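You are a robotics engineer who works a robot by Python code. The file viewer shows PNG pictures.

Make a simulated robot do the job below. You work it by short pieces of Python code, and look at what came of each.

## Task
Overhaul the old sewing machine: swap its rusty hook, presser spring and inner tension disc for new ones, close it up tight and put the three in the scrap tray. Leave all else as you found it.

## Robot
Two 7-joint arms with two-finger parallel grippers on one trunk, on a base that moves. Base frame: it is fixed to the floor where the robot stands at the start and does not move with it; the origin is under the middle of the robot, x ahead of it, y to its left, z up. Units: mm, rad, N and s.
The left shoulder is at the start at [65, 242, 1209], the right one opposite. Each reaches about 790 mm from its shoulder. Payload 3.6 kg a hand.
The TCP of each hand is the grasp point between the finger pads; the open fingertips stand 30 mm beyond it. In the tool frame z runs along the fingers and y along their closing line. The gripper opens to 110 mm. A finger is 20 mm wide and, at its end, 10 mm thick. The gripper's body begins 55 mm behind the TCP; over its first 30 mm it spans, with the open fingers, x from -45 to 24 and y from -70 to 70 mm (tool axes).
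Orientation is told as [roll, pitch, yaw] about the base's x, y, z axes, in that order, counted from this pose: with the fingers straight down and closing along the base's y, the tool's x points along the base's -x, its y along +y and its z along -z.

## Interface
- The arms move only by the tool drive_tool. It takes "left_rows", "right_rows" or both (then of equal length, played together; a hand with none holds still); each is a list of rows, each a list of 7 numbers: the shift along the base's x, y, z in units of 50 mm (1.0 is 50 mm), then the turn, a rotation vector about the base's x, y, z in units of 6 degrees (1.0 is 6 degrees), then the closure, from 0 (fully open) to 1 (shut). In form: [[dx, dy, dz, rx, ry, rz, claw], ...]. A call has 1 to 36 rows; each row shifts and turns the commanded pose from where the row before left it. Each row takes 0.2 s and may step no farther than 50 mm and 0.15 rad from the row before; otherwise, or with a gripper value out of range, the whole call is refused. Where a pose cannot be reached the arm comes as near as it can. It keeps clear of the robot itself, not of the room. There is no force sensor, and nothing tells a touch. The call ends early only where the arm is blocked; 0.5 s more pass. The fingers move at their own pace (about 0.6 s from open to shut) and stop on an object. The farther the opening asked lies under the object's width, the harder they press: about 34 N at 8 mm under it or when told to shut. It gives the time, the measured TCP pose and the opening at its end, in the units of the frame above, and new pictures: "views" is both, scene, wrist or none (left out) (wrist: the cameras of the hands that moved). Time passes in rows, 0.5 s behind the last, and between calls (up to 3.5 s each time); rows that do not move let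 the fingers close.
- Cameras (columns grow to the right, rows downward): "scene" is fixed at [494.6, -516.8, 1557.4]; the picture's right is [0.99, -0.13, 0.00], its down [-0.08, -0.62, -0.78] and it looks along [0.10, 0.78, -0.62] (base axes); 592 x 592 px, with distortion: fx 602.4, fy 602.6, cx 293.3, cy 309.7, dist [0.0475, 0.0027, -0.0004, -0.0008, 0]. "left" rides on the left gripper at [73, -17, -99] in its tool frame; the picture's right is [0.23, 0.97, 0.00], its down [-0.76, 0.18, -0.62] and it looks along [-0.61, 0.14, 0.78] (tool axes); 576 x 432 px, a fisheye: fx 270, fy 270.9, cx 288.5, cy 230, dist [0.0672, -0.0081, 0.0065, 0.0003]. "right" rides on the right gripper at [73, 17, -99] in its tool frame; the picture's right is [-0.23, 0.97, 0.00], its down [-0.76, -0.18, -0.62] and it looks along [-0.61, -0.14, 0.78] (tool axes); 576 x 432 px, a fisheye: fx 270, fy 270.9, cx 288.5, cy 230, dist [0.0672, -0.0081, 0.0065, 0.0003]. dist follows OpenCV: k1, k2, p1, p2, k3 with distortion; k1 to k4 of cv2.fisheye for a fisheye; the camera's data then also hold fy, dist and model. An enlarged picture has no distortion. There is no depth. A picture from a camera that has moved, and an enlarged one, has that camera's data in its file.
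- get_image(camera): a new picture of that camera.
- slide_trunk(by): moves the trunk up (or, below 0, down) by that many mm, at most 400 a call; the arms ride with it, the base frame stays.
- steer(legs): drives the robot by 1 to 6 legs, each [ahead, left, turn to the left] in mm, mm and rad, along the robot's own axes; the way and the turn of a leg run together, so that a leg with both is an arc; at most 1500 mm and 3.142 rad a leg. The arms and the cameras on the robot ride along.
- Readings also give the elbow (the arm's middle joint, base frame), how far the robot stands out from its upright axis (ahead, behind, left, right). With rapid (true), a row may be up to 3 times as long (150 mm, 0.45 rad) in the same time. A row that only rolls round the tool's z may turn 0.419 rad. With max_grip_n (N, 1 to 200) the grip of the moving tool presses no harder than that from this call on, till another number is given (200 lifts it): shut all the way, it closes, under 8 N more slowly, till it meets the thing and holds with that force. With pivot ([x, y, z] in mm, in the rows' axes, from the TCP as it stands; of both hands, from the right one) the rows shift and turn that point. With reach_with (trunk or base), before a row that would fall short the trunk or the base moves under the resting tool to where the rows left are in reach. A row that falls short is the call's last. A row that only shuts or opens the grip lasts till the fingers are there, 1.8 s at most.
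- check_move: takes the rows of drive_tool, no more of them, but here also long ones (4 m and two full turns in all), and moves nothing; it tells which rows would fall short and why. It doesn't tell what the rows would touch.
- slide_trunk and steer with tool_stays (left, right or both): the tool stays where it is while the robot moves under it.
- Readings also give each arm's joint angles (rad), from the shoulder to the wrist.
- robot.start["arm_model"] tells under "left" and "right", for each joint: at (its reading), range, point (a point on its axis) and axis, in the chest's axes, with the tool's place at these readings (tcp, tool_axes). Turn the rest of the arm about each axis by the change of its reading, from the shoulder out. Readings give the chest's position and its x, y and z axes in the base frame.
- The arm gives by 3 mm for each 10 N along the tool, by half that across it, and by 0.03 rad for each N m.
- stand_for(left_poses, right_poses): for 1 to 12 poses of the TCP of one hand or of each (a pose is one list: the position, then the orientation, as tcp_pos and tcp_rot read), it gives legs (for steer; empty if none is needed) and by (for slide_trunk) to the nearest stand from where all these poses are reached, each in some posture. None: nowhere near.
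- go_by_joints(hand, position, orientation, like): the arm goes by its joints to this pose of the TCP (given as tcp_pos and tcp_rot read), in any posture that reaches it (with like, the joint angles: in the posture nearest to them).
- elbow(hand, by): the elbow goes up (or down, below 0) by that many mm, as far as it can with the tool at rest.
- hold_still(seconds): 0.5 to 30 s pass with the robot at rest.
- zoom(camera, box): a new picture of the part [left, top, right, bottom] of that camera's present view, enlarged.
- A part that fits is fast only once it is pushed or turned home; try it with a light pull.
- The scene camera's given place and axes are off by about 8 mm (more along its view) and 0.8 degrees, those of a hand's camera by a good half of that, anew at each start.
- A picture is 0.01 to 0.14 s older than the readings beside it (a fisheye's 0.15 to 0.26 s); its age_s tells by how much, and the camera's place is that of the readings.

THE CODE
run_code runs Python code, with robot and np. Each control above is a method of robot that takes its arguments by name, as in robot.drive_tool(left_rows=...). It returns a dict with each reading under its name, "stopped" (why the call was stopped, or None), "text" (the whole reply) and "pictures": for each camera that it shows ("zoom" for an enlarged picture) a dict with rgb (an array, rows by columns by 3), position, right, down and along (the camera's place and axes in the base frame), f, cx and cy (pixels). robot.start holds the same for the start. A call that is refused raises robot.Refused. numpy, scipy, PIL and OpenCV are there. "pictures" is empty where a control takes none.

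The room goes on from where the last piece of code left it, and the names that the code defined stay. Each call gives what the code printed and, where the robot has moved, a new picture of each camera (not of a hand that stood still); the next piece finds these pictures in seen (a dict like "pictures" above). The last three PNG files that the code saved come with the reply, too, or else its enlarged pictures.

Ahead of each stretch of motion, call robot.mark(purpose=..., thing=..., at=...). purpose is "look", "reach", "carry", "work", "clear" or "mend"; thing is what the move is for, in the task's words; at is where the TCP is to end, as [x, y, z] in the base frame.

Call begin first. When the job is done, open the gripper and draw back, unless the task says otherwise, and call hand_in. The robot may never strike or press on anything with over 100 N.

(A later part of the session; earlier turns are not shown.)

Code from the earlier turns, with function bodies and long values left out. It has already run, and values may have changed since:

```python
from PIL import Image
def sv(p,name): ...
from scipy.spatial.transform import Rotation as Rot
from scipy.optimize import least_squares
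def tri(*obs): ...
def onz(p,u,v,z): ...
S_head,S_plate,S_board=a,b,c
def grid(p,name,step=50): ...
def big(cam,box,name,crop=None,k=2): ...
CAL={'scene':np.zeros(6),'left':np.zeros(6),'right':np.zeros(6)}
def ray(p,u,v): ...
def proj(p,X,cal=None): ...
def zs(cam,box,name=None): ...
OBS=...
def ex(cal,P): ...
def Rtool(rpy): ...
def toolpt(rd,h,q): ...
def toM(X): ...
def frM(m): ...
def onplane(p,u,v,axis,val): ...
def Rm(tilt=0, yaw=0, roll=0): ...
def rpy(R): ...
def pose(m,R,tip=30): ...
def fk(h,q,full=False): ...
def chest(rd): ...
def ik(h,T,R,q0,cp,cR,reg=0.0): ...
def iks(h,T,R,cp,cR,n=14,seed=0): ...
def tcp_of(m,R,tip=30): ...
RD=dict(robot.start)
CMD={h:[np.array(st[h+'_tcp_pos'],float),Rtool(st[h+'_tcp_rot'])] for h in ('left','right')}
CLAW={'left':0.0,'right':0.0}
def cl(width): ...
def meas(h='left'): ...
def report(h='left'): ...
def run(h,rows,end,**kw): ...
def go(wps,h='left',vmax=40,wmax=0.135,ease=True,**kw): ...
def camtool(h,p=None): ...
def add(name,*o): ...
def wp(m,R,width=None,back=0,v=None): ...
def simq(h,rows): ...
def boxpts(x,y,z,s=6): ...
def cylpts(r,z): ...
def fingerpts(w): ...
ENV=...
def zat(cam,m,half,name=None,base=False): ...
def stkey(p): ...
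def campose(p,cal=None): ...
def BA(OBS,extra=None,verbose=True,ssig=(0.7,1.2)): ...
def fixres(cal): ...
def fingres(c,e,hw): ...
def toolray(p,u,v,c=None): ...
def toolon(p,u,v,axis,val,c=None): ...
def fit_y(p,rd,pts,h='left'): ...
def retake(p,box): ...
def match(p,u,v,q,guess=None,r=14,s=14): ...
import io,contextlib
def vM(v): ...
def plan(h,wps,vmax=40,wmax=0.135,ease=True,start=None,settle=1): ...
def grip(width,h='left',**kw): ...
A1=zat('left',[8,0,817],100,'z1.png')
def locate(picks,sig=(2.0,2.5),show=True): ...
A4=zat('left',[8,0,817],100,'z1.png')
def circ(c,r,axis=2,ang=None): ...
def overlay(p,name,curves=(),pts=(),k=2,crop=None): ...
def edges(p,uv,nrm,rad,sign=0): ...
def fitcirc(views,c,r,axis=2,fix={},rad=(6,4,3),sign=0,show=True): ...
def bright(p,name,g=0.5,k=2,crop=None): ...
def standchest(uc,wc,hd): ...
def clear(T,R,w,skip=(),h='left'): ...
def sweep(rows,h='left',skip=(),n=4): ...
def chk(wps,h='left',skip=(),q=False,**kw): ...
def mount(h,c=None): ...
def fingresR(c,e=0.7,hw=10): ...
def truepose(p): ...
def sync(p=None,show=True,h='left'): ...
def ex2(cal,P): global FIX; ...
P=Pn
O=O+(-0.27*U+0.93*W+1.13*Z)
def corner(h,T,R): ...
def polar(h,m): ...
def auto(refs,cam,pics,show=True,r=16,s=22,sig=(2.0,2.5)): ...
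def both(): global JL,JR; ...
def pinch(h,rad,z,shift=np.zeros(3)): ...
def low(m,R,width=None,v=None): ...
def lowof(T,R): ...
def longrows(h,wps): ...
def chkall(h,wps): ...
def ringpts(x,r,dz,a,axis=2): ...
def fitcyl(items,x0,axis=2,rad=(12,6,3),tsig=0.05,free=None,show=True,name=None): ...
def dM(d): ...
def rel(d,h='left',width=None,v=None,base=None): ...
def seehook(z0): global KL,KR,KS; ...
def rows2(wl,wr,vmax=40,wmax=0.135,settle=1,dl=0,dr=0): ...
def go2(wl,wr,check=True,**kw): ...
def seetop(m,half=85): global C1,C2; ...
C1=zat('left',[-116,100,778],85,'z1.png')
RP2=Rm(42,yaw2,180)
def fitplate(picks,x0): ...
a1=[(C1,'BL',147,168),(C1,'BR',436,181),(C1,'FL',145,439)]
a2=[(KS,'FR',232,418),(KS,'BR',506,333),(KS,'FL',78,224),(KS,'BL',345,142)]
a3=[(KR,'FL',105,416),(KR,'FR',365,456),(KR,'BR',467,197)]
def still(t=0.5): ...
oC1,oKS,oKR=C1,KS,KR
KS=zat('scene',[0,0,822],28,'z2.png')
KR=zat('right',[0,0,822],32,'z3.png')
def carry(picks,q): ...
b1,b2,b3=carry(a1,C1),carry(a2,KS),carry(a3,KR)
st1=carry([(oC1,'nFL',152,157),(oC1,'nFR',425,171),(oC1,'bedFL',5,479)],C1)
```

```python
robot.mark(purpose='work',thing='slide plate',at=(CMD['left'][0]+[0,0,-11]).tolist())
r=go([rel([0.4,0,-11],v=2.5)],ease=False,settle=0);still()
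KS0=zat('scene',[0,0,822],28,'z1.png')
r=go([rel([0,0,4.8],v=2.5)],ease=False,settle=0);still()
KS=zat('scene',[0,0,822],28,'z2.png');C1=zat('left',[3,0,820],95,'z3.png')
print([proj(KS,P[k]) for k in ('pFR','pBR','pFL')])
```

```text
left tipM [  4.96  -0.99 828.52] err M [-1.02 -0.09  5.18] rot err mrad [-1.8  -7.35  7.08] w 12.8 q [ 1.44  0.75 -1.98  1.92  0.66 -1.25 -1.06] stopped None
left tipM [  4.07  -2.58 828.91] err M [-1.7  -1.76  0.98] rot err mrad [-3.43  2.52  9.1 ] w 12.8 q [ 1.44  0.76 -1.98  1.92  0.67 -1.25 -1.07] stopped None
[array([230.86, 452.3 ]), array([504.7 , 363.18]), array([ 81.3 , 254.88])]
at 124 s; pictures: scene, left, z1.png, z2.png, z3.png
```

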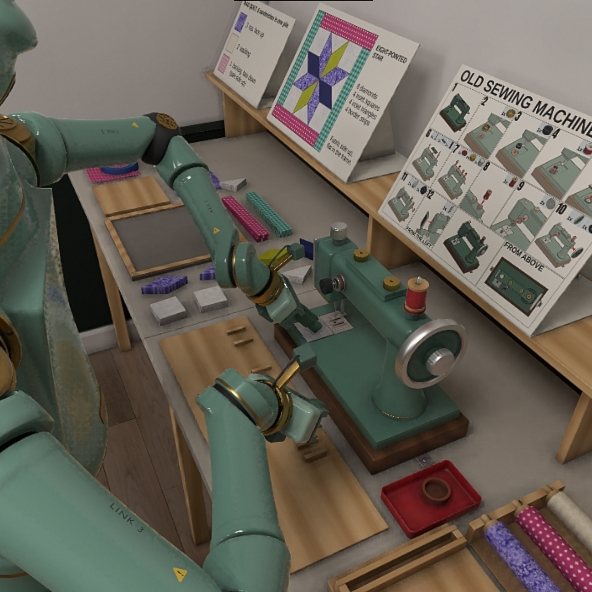

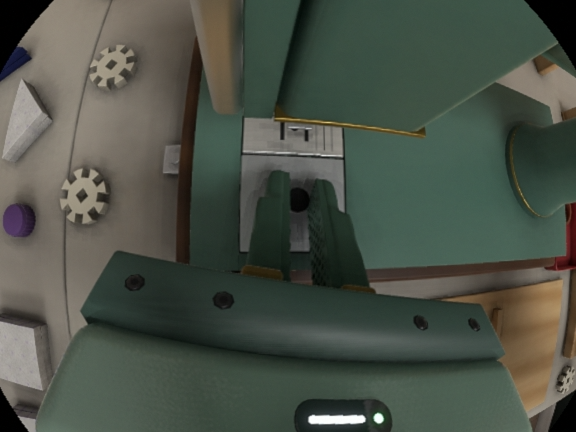

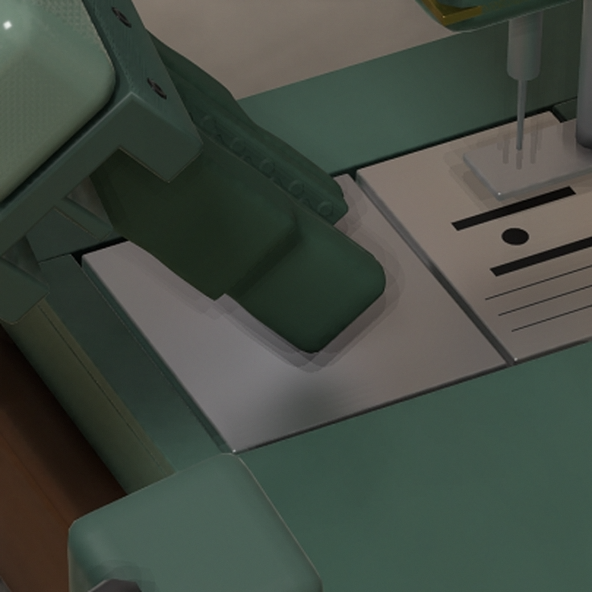

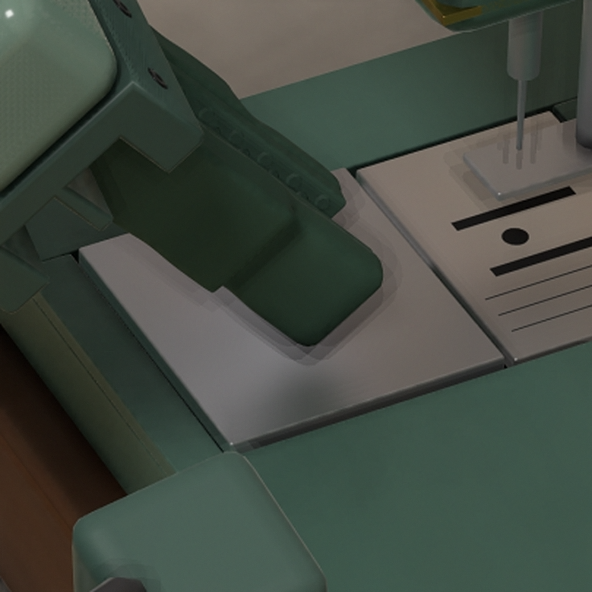

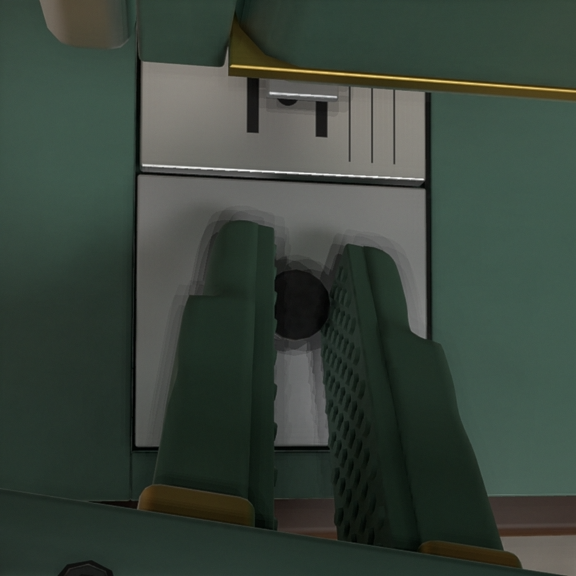

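```python
def crop(p,box,k=5): return Image.fromarray(p['rgb']).crop(box).resize(((box[2]-box[0])*k,(box[3]-box[1])*k),Image.BICUBIC)
im=Image.new('RGB',(1200,800))
for i,(p,b) in enumerate(((A1,(130,135,210,215)),(A4,(125,140,205,220)),(A1,(385,190,465,270)),(A4,(382,195,462,275)),(A1,(290,420,370,500)),(A4,(250,420,330,500)))):
    im.paste(crop(p,b),((i//2)*400,(i%2)*400))
im.save('z1.png')
```

```text
at 124 s; pictures: z1.png
```

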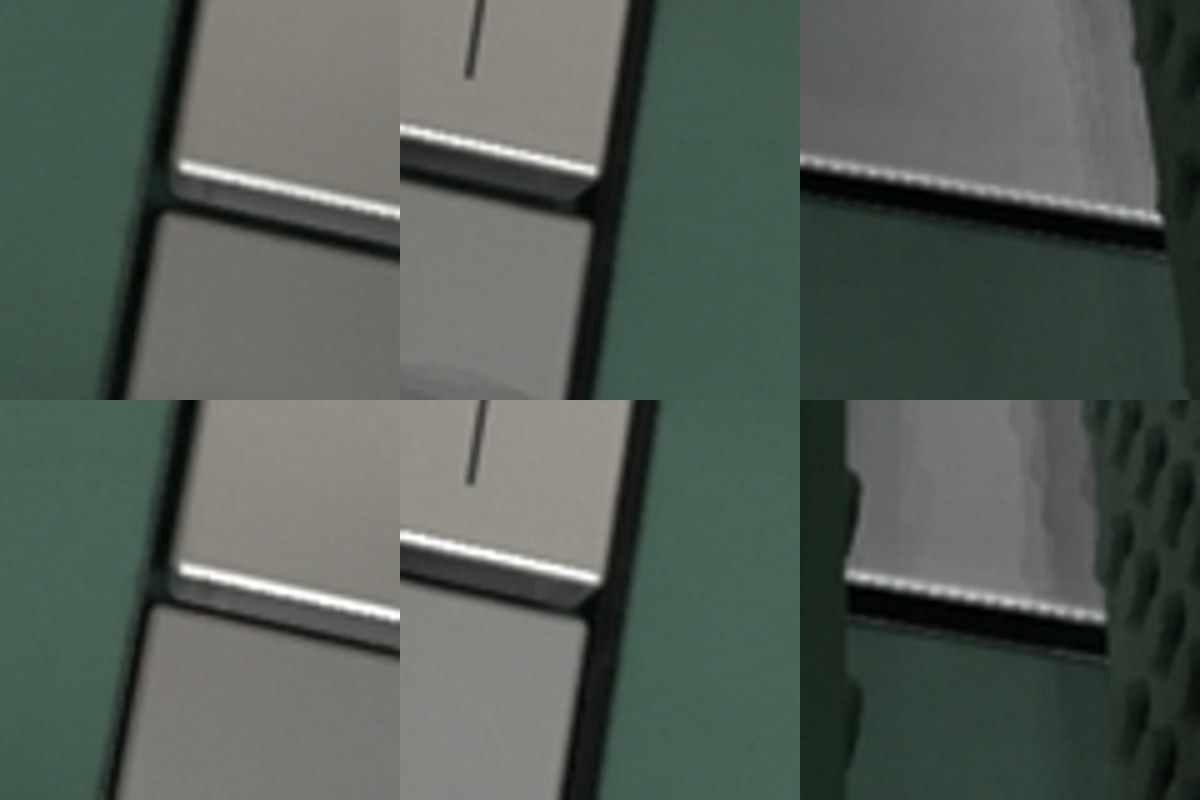

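```python
r=go([rel([0,0,-6],v=2.5)],ease=False,settle=0)
robot.mark(purpose='clear',thing='slide plate',at=wp([-50,5,875],RP2)[0].tolist())
r=go([rel([0,0,4.2],v=4.5)],ease=False,settle=0)
r=grip(28)
del ENV['case'],ENV['plate'],ENV['newhook'];ENV['knob']=([-7,-7,818],[7,7,830])
for uv in ((287,78),): print('cap top',[onplane(S_head,*uv,0,u_) for u_ in (42,45,48)])
wl=[rel([-4,0,14],v=12),wp([-55,5,880],RP2),wp([-80,10,985],Rm(30,-25,180)),wp([-20,5,1068],Rm(10,-55,180),42),wp([44,0,1056],Rm(0,-75,180),42)]
chk(wl,q=True)
```

```text
left tipM [  6.59  -0.48 827.8 ] err M [0.5  0.34 5.58] rot err mrad [  0.32 -11.06  10.42] w 12.8 q [ 1.43  0.75 -1.98  1.92  0.65 -1.25 -1.06] stopped None
left tipM [  6.39  -0.44 827.72] err M [0.5  0.34 1.48] rot err mrad [-1.15 -2.18 10.43] w 12.8 q [ 1.44  0.75 -1.98  1.92  0.66 -1.25 -1.06] stopped None
left tipM [  4.64  -1.95 827.02] err M [-1.22 -0.97  0.78] rot err mrad [-2.62 -2.41  2.09] w 27.9 q [ 1.44  0.76 -1.98  1.92  0.66 -1.24 -1.07] stopped None
cap top [array([  42.  ,   -3.46, 1038.5 ]), array([  45.  ,    1.57, 1035.14]), array([  48.  ,    6.6 , 1031.78])]
16 rows: every row is in reach
clearance [(6.1, ('fing', 'knob'), 1), (6.8, ('fing', 'bed'), 1), (14.3, ('fing', 'cap'), 15), (21.3, ('cam', 'head'), 1)]
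    [ 1.45  0.76 -1.98  1.93  0.67 -1.26 -1.08] 0.0
    [ 1.55  0.88 -1.96  2.27  0.84 -1.49 -1.02] 0.0
    [ 1.88  1.01 -1.85  2.32  1.5  -1.38 -1.64] 0.0
    [ 1.98  0.9  -1.76  1.97  2.06 -1.54 -2.25] 0.0
    [ 1.96  0.68 -1.73  1.53  2.35 -1.82 -2.69] 0.0
    [ 1.92  0.54 -1.72  1.28  2.39 -1.95 -2.91] 0.0
at 126 s; pictures: scene, left
```

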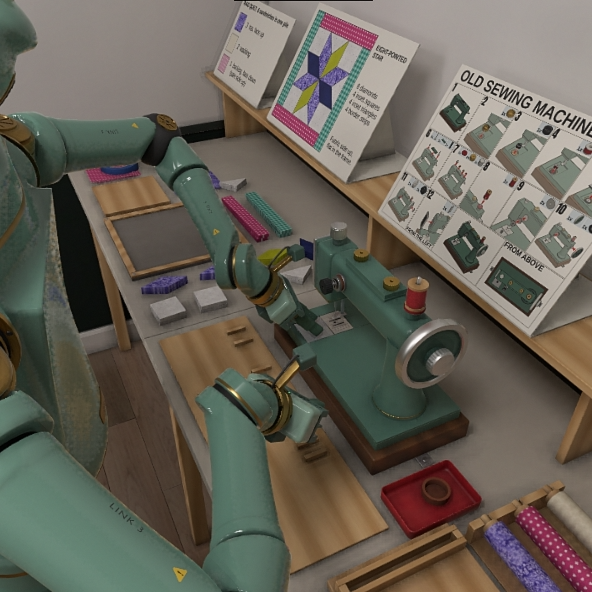

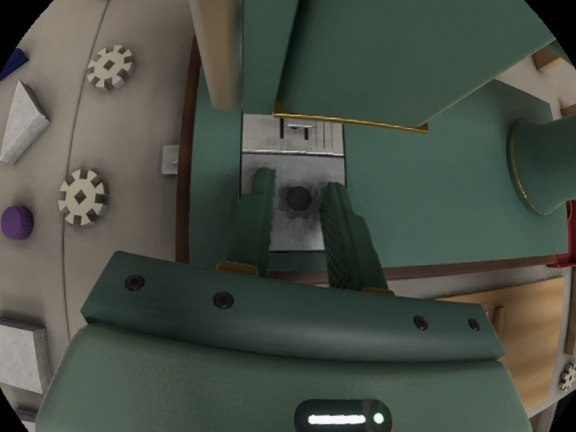

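```python
RCAP=Rm(0,-68,180)
wl=[rel([-4,0,14],v=12),wp([-55,5,880],RP2),wp([-80,10,985],Rm(30,-25,180)),wp([-20,5,1070],Rm(10,-52,180),42),wp([44,0,1054],RCAP,42)]
robot.mark(purpose='reach',thing='cap over the presser spring',at=wp([44,0,1022],RCAP)[0].tolist())
r=go(wl,settle=0);still();print(RD['text'])
sync()
T1=zat('left',[44,0,1030],70,'z1.png');TS=zat('scene',[44,0,1025],25,'z2.png');KS=zat('scene',[0,0,818],28,'z3.png')
```

```text
left tipM [  41.96   -0.77 1054.77] err M [-2.05 -0.84  0.77] rot err mrad [2.17 0.56 1.26] w 41.5 q [ 1.92  0.54 -1.74  1.28  2.39 -1.93 -2.8 ] stopped None
clock: 130.3
left_tcp_pos: [676.8, 369.5, 1085.6]
left_tcp_rot: [-0.002, 0.001, 2.285]
left_width: 41.5
left_joint angles: [1.923, 0.541, -1.737, 1.285, 2.388, -1.922, -2.8]
left_elbow: [418.3, 501.9, 1266.5]
right_tcp_pos: [585.8, 67.0, 917.3]
right_tcp_rot: [-0.006, 0.88, -2.384]
right_width: 0.1
right_joint angles: [1.066, 0.791, -1.527, 2.232, 0.539, -1.164, -1.733]
right_elbow: [463.1, -323.6, 1072.4]
trunk travel left (down, up): [-323.0, 440.0]
robot x, y, heading: [142.4, 73.9, 0.15]
stands out: [655.0, 321.0, 449.0, 505.0]
chest position: [184.5, 83.3, 1210.8]
chest axes: [[0.9804, 0.1509, -0.1264], [-0.1521, 0.9884, 0.0], [0.125, 0.0193, 0.992]]
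left cam-based tip [  43.34   -1.82 1053.8 ] minus cmd [-0.75 -1.79 -0.2 ] rot [-0.84 -2.81  1.23]
at 130 s; pictures: scene, left, z1.png, z2.png, z3.png
```

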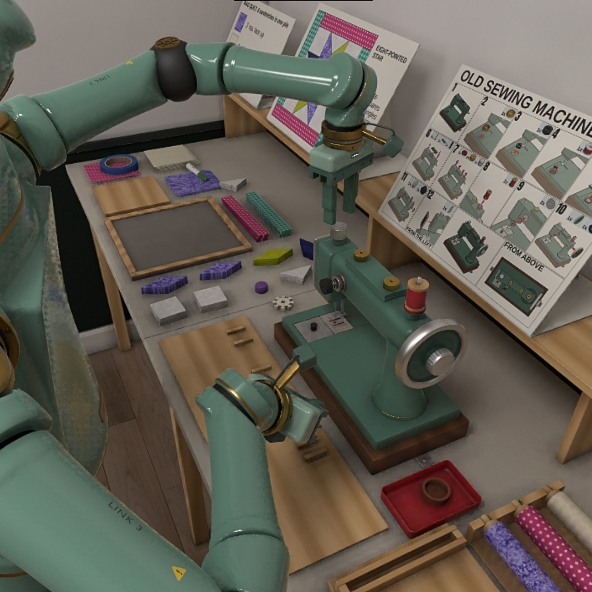

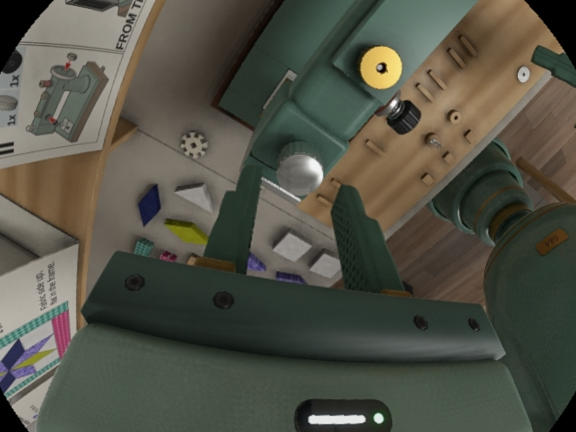

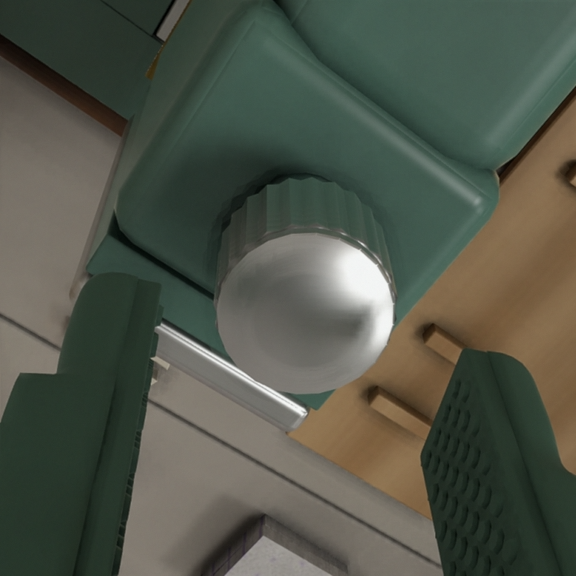

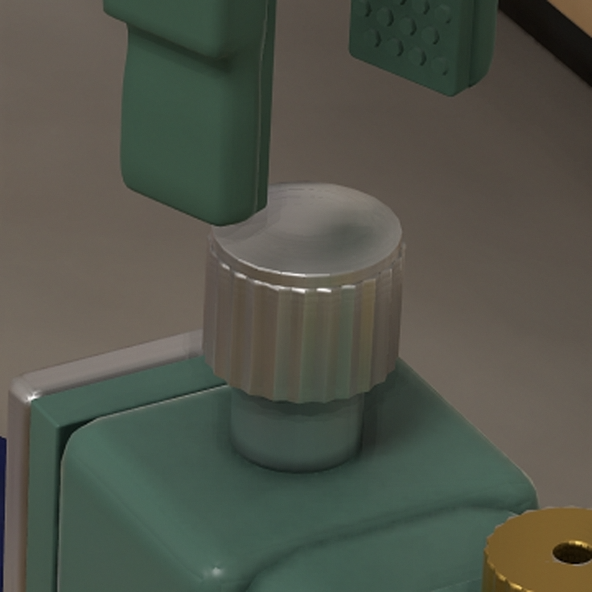

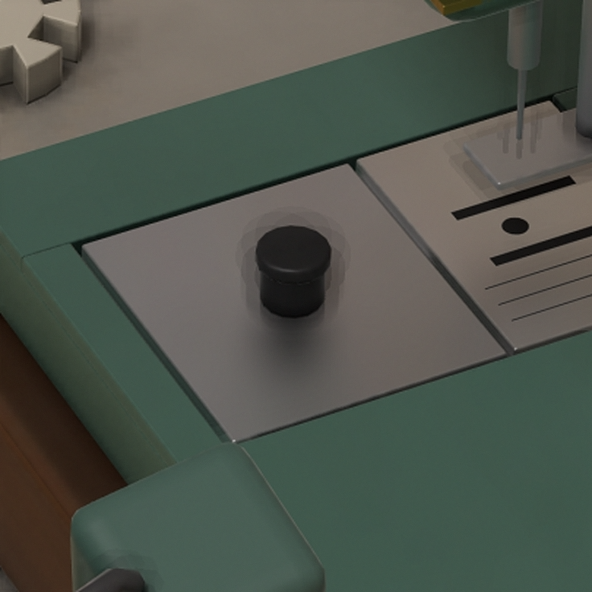

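```python
T2=zs('left',[340,25,490,175],'z1.png');T3=zs('left',[160,70,310,220],'z2.png');T4=zs('left',[476,30,576,130],'z3.png')
print([(k,proj(T2,P[k]).round().tolist()) for k in ('holder2','springtop','nutF')],[(k,proj(T3,P[k]).round().tolist()) for k in ('gear2','bedBL','nBR')],proj(T4,P['disc']),proj(T1,P['boardBL']))
```

```text
[('holder2', [345.0, 396.0]), ('springtop', [279.0, 487.0]), ('nutF', [191.0, 429.0])] [('gear2', [168.0, 321.0]), ('bedBL', [249.0, 177.0]), ('nBR', [496.0, 41.0])] [271.64 447.99] [283.09 433.62]
at 130 s; pictures: z1.png, z2.png, z3.png
```

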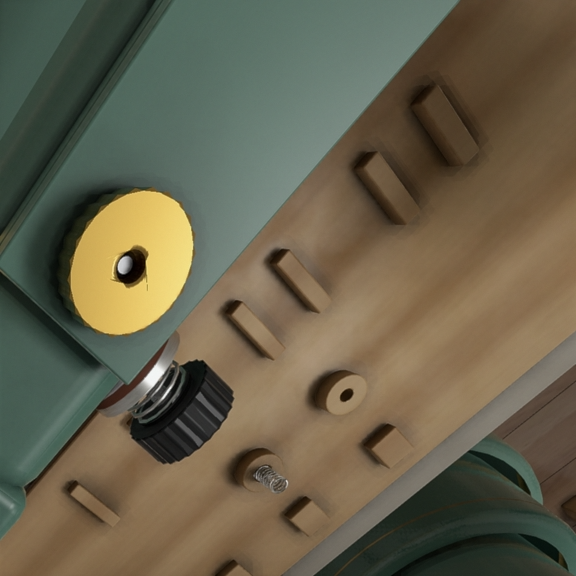

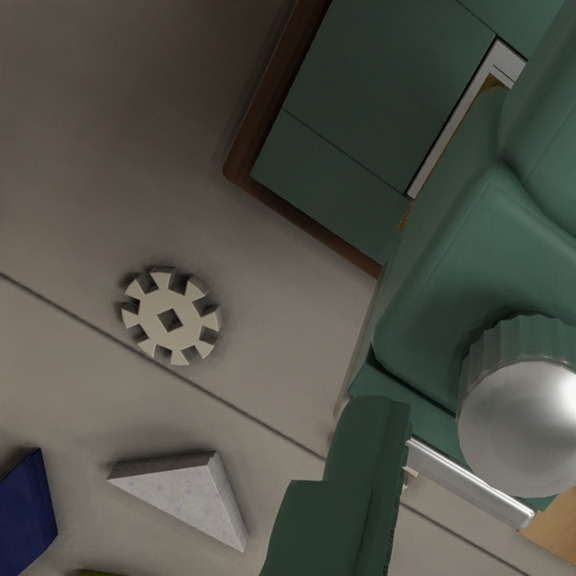

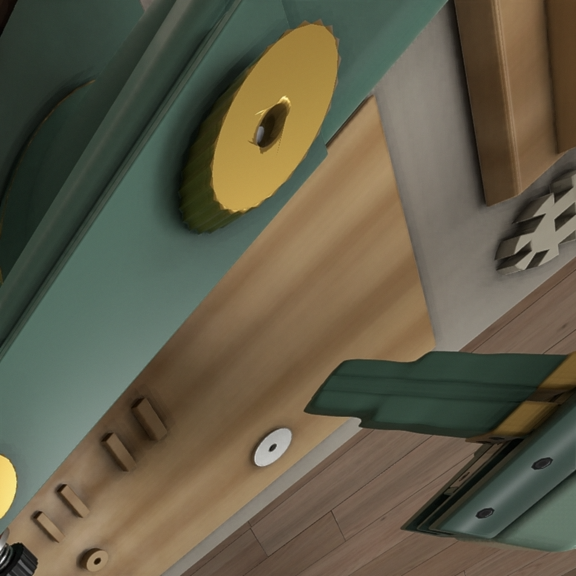

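```python
for p,n,u,v in [(T2,'holder2',346,396),(T2,'springtop',279,486),(T2,'brass1',131,264),(T3,'gear2',169,320),(T3,'bedBL',250,177),(T3,'nBR',496,39),(T4,'disc',273,447),(T4,'boardBR',373,96),(T1,'boardBL',287,434),(S_head,'brass1',454,278),(T1,'captop',305,313),(TS,'captop',306,228)]: add(n,(p,u,v))
def rebundle():
    global P,O
    cal,Pn=BA(OBS,ex2,verbose=False,ssig=(1.0,1.5))
    ks=['pFL','pFR','pBL','pBR','nhole','nFL','nFR'];sh=np.mean([Pn[k]-P[k] for k in ks],0)
    CAL.update(cal);O=O+sh;P.update(Pn);print('shift',sh)
    for k in Pn: print(k,toM(Pn[k]),max(np.abs(proj(p,Pn[k])-[u,v]).max() for p,u,v in OBS[k]).round(1))
buf=io.StringIO()
with contextlib.redirect_stdout(buf): rebundle()
print('\n'.join(l for l in buf.getvalue().splitlines() if not l.startswith('(')))
c_=sync(T1)
x=fitcyl([(T1,'5',0,(0,360)),(TS,'5',0,[(-110,100),(175,250)])],[*toM(P['captop']),0,0,12.5],rad=(5,3),free=[0,1,2,5],name=1)
print('bottom edge',onplane(TS,302,403,2,1015),onplane(TS,302,403,2,1013))
```

```text
cost 95.71197359569629
scene [ -2.02   3.61 -14.54   9.8   -4.8   -2.15]
left [-4.6  -1.58 -0.54 -6.63 -7.32  2.06]
right [-2.24 -3.16  9.49 -0.74  1.17  4.85]
shift [ 0.03 -0.08 -0.18]
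hooktop [-231.71 -191.95  776.66] 1.7
springtop [-184.35  -84.95  797.29] 0.8
holder2 [-184.48 -139.74  775.51] 1.2
knob [ -0.11   0.13 829.14] 2.5
pFL [-27.8   30.69 818.23] 1.8
pFR [-28.03 -30.85 818.11] 0.9
pBR [ 27.78 -30.61 818.17] 1.0
pBL [ 27.96  30.68 818.18] 2.1
nBR [ 71.73 -30.87 818.18] 2.0
nhole [ 47.08   0.05 818.3 ] 0.8
bedFL [-38.85  59.89 818.24] 1.3
bedFR [ -39.25 -289.6   818.05] 3.3
gear1 [ 12.74 166.28 767.64] 0.8
disc [-231.35 -290.57  767.68] 1.1
boardBL [-77.84 164.51 762.05] 1.9
boltR [  40.79 -318.03  766.67] 0.2
boardBR [ -78.45 -394.79  761.85] 1.0
nutF [-21.95 -69.84 970.47] 0.9
goldR [ 12.6  -30.   900.43] 2.8
goldL [ 11.66  19.62 901.69] 1.8
floor1 [-434.81 -482.86   -0.92] 1.2
gear2 [134.2  158.5  767.33] 0.7
boltL [ 43.02  87.36 762.82] 1.6
bobbin [ -0.45   0.16 812.51] 0.8
nFR [ 29.79 -30.72 818.18] 0.4
nFL [ 29.73  30.78 818.05] 1.3
rFL [-29.13  31.79 818.11] 0.7
rFR [-29.62 -31.68 818.19] 1.1
bob2 [ -0.86   0.24 812.32] 0.2
bedBL [124.33  59.97 818.21] 1.2
brass1 [  42.89  -80.2  1026.59] 0.3
captop [  42.97   -3.22 1038.23] 1.2
left cam-based tip [  43.03   -1.04 1054.32] minus cmd [-1.08 -1.1   0.13] rot [-1.14 -3.95  0.94]
centre [  42.83   -2.83 1038.08] tilt deg [0. 0.] more [13.69] median px 0.53
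bottom edge [  38.1   -12.54 1015.  ] [  39.8    -9.69 1013.  ]
at 130 s; pictures: z1.png, z2.png
```

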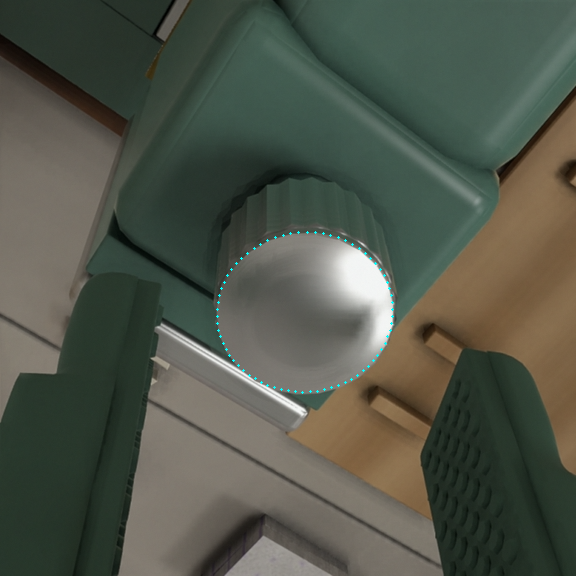

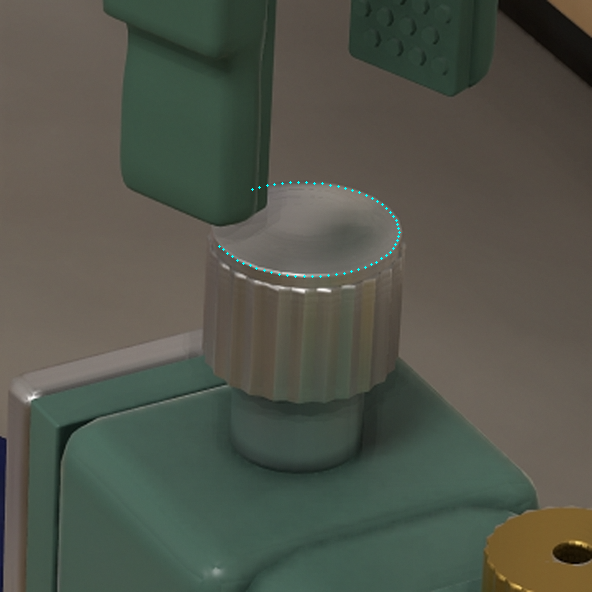

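```python
CAPC=np.array([42.85,-2.9,1038.1])
CMD['left']=[c_[0],c_[1]]
r=go([wp([CAPC[0],CAPC[1],1045],RCAP),wp([CAPC[0],CAPC[1],1021.5],RCAP)],vmax=9,settle=0)
r=grip(0)
def capz(name=None):
    p=zat('scene',[43,-3,1022],25,name);return p
U0=capz('z1.png')
def roll(ang,dz=0,step=0.4,h='left',width=None,groups=1,**kw):
    """turn about the tool's own z by ang (right-handed about z, so + screws in), advancing dz along z"""
    T,R=CMD[h];z=R[:,2];c=CLAW[h] if width is None else cl(width);rows=[]
    n=int(np.ceil(abs(ang)/step-1e-9));cut=set(int(round((i+0.5)*n/groups)) for i in range(groups)) if dz else set()
    for i in range(n):
        if i in cut: rows.append([*map(float,z*dz/len(cut)/50),0.,0.,0.,c])
        rows.append([0.,0.,0.,*map(float,z*ang/n/np.radians(6)),c])
    return run(h,rows,(T+z*dz,Rot.from_rotvec(z*ang).as_matrix()@R,c),**kw)
robot.mark(purpose='work',thing='cap over the presser spring',at=CMD['left'][0].tolist())
r=roll(-np.pi/2,step=0.2);still();print(RD['text'].split('trunk')[0][-200:])
U1=capz('z2.png');T5=zat('left',[43,-3,1035],70,'z3.png')
```

```text
left tipM [  42.01   -1.76 1021.25] err M [-0.85  1.08 -0.25] rot err mrad [2.16 0.56 3.26] w 41.5 q [ 1.81  0.55 -1.66  1.29  2.29 -1.92 -2.79] stopped None
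left tipM [  41.92   -1.68 1022.05] err M [-0.81  1.17  0.55] rot err mrad [0.3  4.23 0.27] w 28.1 q [ 1.81  0.55 -1.65  1.29  2.29 -1.92 -2.79] stopped None
left tipM [  40.74   -3.2  1022.05] err M [-2.12 -0.18  0.55] rot err mrad [-3.68 -1.86 -2.34] w 28.1 q [ 2.01  0.51 -1.98  1.3   2.41 -1.68 -1.36] stopped None
right_tcp_pos: [585.5, 66.5, 917.5]
right_tcp_rot: [-0.009, 0.88, -2.385]
right_width: 0.1
right_joint angles: [1.073, 0.792, -1.525, 2.243, 0.55, -1.173, -1.731]
right_elbow: [461.7, -320.1, 1066.1]
at 135 s; pictures: scene, left, z1.png, z2.png, z3.png
```

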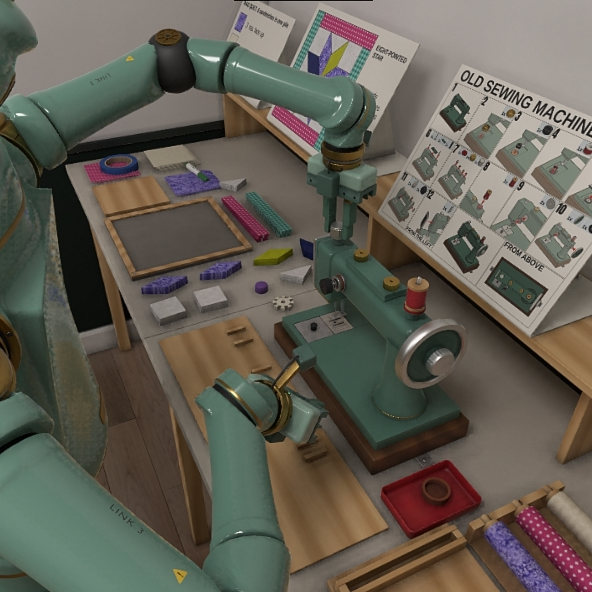

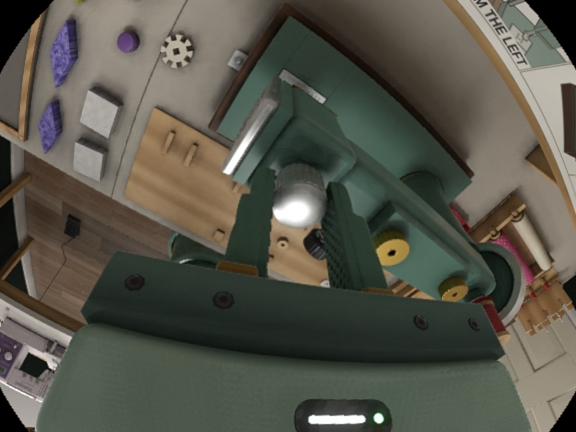

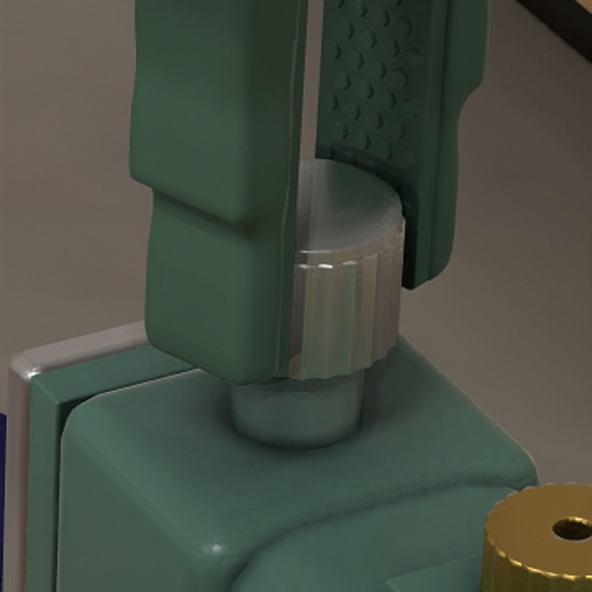

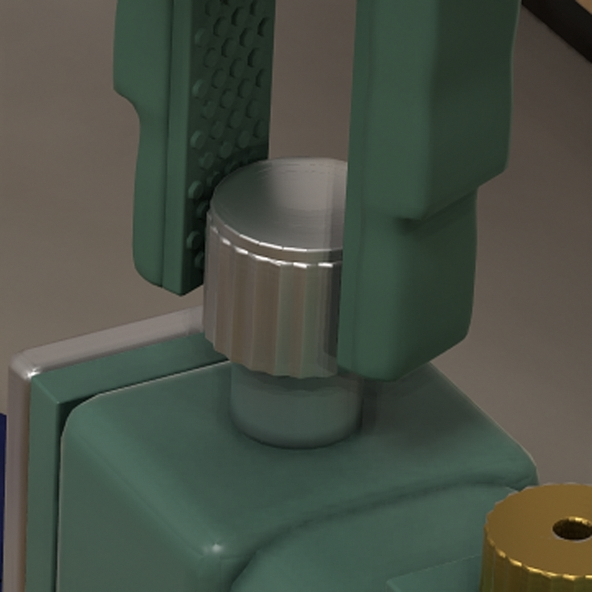

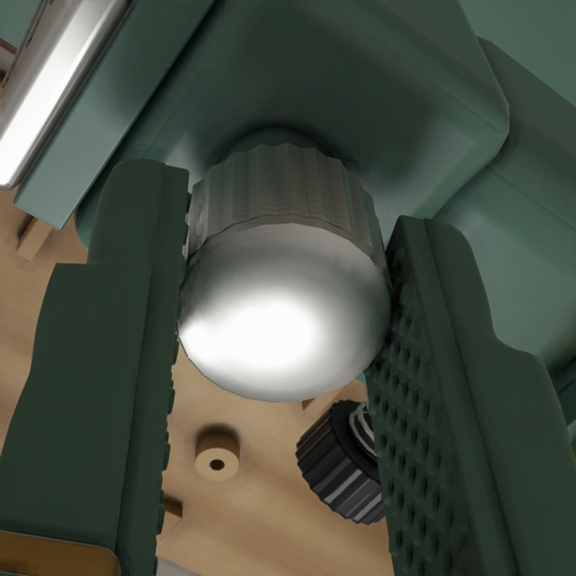

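```python
def caph(p,z0=1038.1):
    x=fitcirc([(p,(30,100))],[CAPC[0],CAPC[1],z0],13.69,fix={0:CAPC[0],1:CAPC[1],3:13.69},show=False,rad=(8,4,3));return round(x[2],2)
print(caph(U0),caph(U1))
r=roll(-np.radians(127.5),step=0.3);still()
U2=capz('z2.png');T6=zat('left',[43,-3,1035],70,'z3.png');print(caph(U2))
def fixed(name=None): return zs('left',[240,140,360,260],name)
```

```text
1038.29 1038.46
left tipM [  42.29   -3.63 1023.35] err M [-0.61 -0.7   1.85] rot err mrad [-0.4  -1.96 -2.64] w 28.1 q [ 2.07  0.48 -2.09  1.3   2.46 -1.6   0.8 ] stopped None
1038.37
at 137 s; pictures: scene, left, z2.png, z3.png
```

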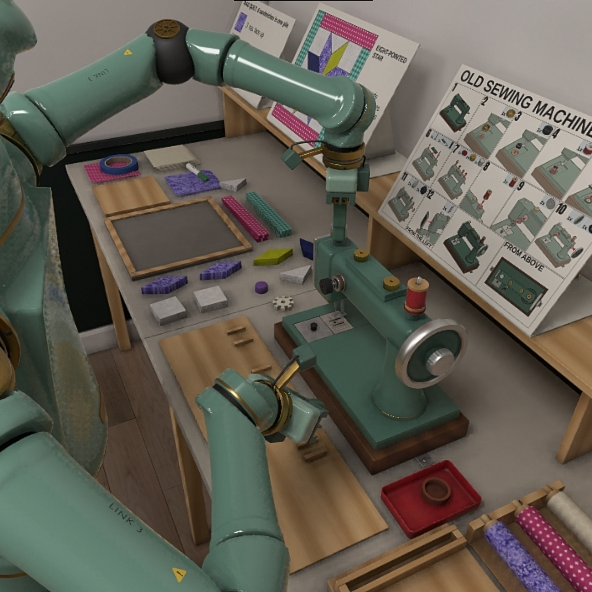

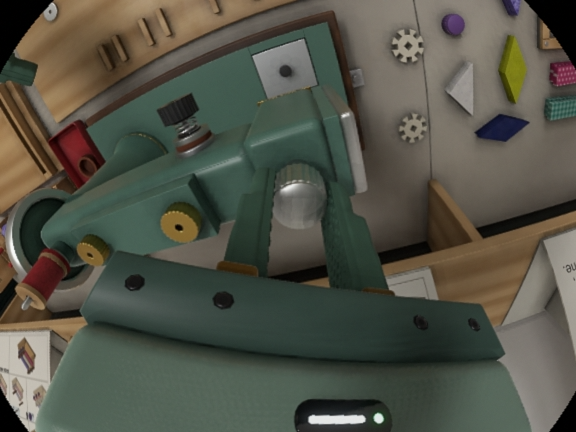

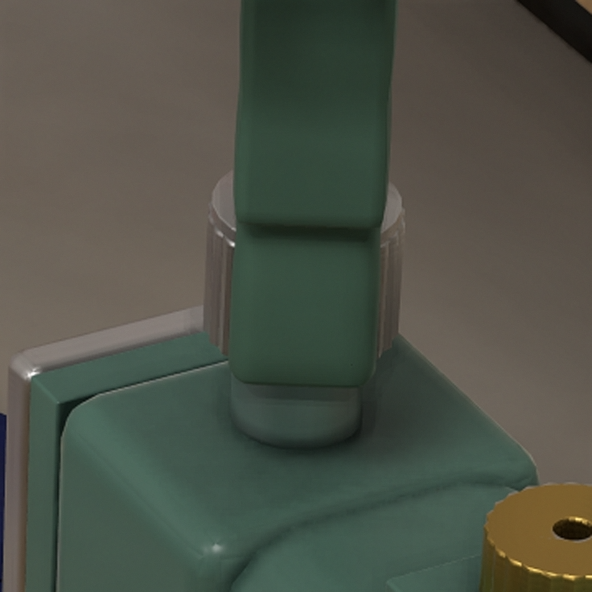

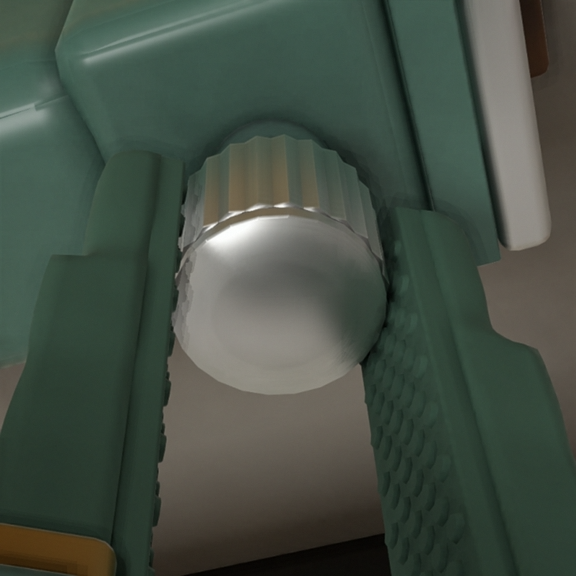

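```python
im=Image.new('RGB',(1200,1000))
for i,p in enumerate((U0,U1,U2)):
    im.paste(crop(p,(180,150,280,400),4),(i*400,0))
im.save('z1.png')
for p,arcs in ((U0,[(-25,25)]),(U1,[(105,150)]),(U2,[(-25,5),(122,150)]),(S_head,[(-25,25),(105,150)])):
    fitcirc([(p,arcs)],[CAPC[0],CAPC[1],1038.4],13.69,fix={0:CAPC[0],1:CAPC[1],3:13.69},rad=(6,4,3))
```

```text
centre [  42.85   -2.9  1038.41] dia 27.38 rms 0.49
centre [  42.85   -2.9  1038.59] dia 27.38 rms 0.24
centre [  42.85   -2.9  1039.01] dia 27.38 rms 0.74
centre [  42.85   -2.9  1038.43] dia 27.38 rms 0.16
at 137 s; pictures: z1.png
```

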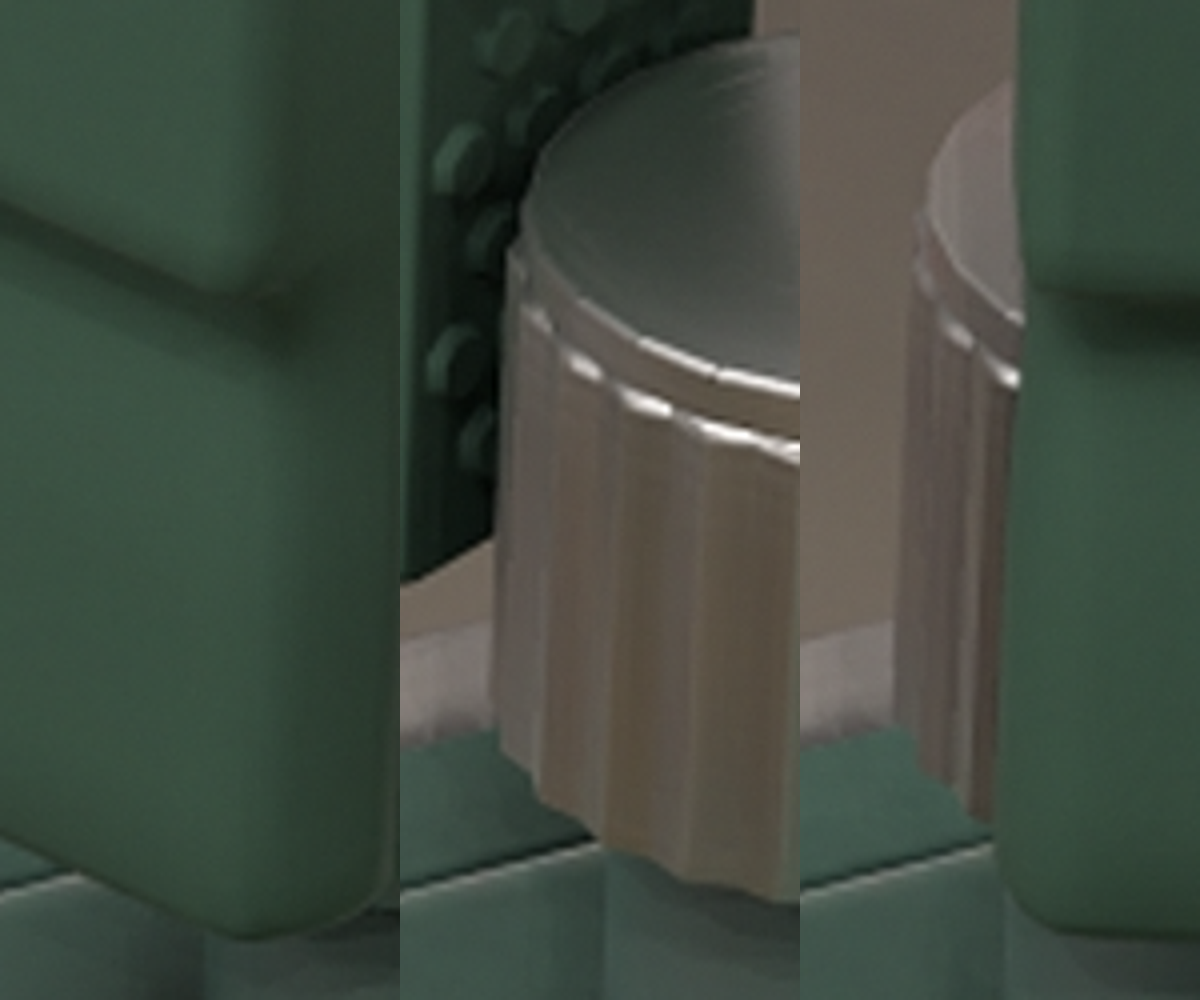

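```python
TURN=90+127.5
r=roll(-2.05,dz=-2.2,step=0.35);TURN+=np.degrees(2.05);still()
U3=capz('z1.png');print(TURN)
def caph(p,z0): 
    return [round(fitcirc([(p,a)],[CAPC[0],CAPC[1],z0],13.69,fix={0:CAPC[0],1:CAPC[1],3:13.69},rad=(8,4,3),show=False)[2],2) for a in ((-25,15),(20,60))]
print(caph(U3,1039.4))
```

```text
left tipM [  42.02   -3.08 1023.65] err M [-0.83 -0.09 -0.05] rot err mrad [-2.88 -0.83  2.36] w 28.1 q [ 2.15  0.45 -2.23  1.31  2.54 -1.52  2.79] stopped None
334.95634800181875
[np.float64(1039.47), np.float64(1039.22)]
at 139 s; pictures: scene, left, z1.png
```

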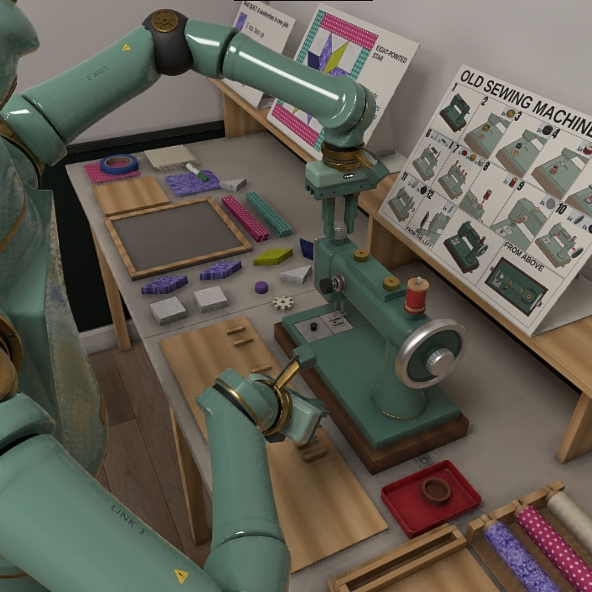

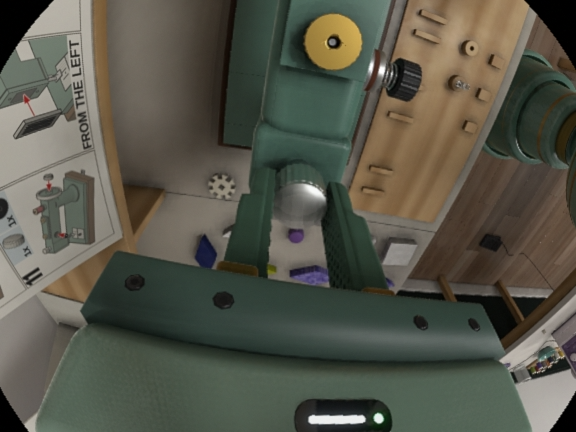

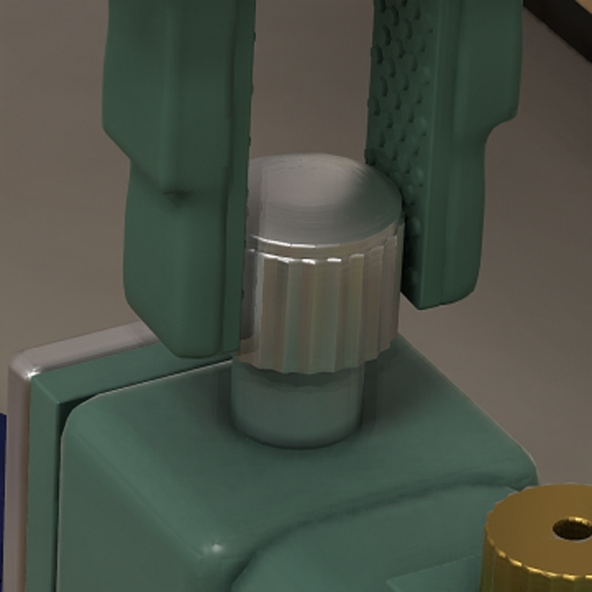

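```python
def stroke(back,fwd,dz_back,dz_fwd,wopen,h='left',stepb=0.41,stepf=0.38,groups=2,**kw):
    """open, roll by back, shut, roll by fwd; dz along the tool's z"""
    T,R=CMD[h];z=R[:,2];co=cl(wopen);rows=[[0.]*6+[co]]
    rr=lambda a,c:[0.,0.,0.,*map(float,z*a/np.radians(6)),c]
    sh=lambda d,c:[*map(float,z*d/50),0.,0.,0.,c]
    n=int(np.ceil(abs(back)/stepb));rows+=[rr(back/n,co)]*n
    if dz_back: rows.insert(1+n//2,sh(dz_back,co))
    rows.append([0.]*6+[1.0])
    n=int(np.ceil(abs(fwd)/stepf));cut=[int((i+0.5)*n/groups) for i in range(groups)] if dz_fwd else []
    for i in range(n):
        if i in cut: rows.append(sh(dz_fwd/groups,1.0))
        rows.append(rr(fwd/n,1.0))
    return run(h,rows,(T+z*(dz_back+dz_fwd),Rot.from_rotvec(z*(back+fwd)).as_matrix()@R,1.0),**kw)
r=stroke(5.7,-5.7,1.25,-2.2,39);TURN+=np.degrees(5.7);still()
U3=capz('z1.png');print(TURN,caph(U3,1040.3))
```

```text
left tipM [  42.41   -2.45 1023.45] err M [-0.32  0.47 -1.2 ] rot err mrad [-2.07  3.57  4.36] w 28.1 q [ 2.13  0.45 -2.2   1.3   2.53 -1.54  2.8 ] stopped None
661.542291226388 [np.float64(1040.39), np.float64(1040.13)]
at 148 s; pictures: scene, z1.png
```

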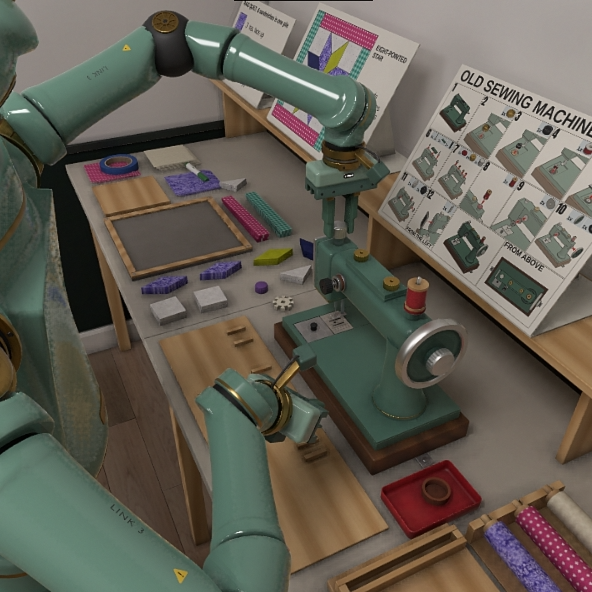

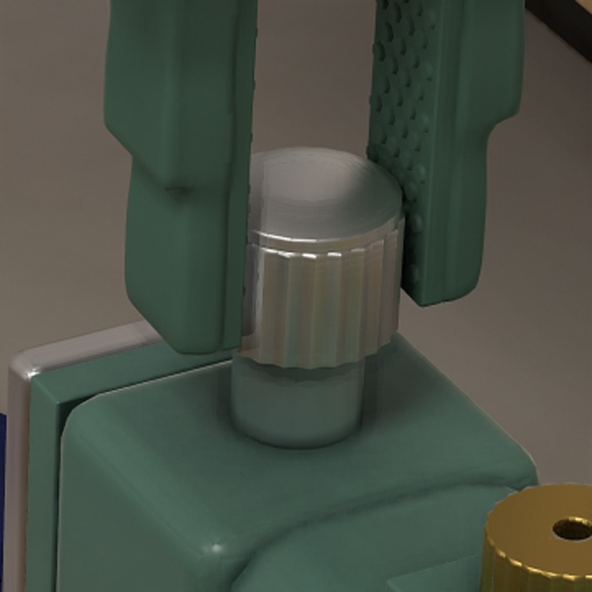

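```python
r=stroke(5.7,-5.7,1.3,-2.4,39);TURN+=np.degrees(5.7);still()
U3=capz('z1.png');print(TURN,caph(U3,1041.5))
```

```text
left tipM [  41.73   -4.31 1024.75] err M [-1.03 -1.29 -1.  ] rot err mrad [-4.67  1.79 -0.65] w 27.5 q [ 2.14  0.45 -2.21  1.3   2.54 -1.53  2.79] stopped None
988.1282344509573 [np.float64(1040.13), np.float64(1041.05)]
at 157 s; pictures: scene, z1.png
```

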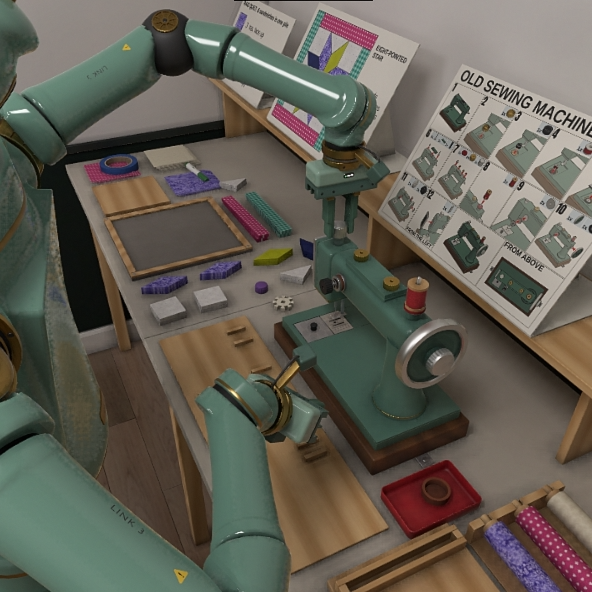

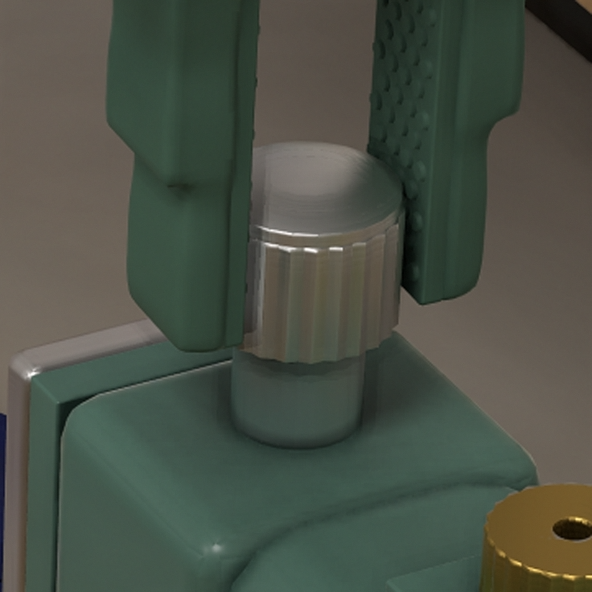

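```python
r=stroke(5.7,-5.7,1.2,-2.4,39);TURN+=np.degrees(5.7);still()
U3=capz('z1.png');print(TURN,caph(U3,1042.5))
```

```text
left tipM [  42.53   -2.24 1026.65] err M [-0.34  0.69 -0.3 ] rot err mrad [-0.69 -1.23 -4.64] w 27.1 q [ 2.12  0.46 -2.17  1.3   2.51 -1.56  2.82] stopped None
1314.7141776755266 [np.float64(1042.18), np.float64(1041.93)]
at 165 s; pictures: scene, z1.png
```

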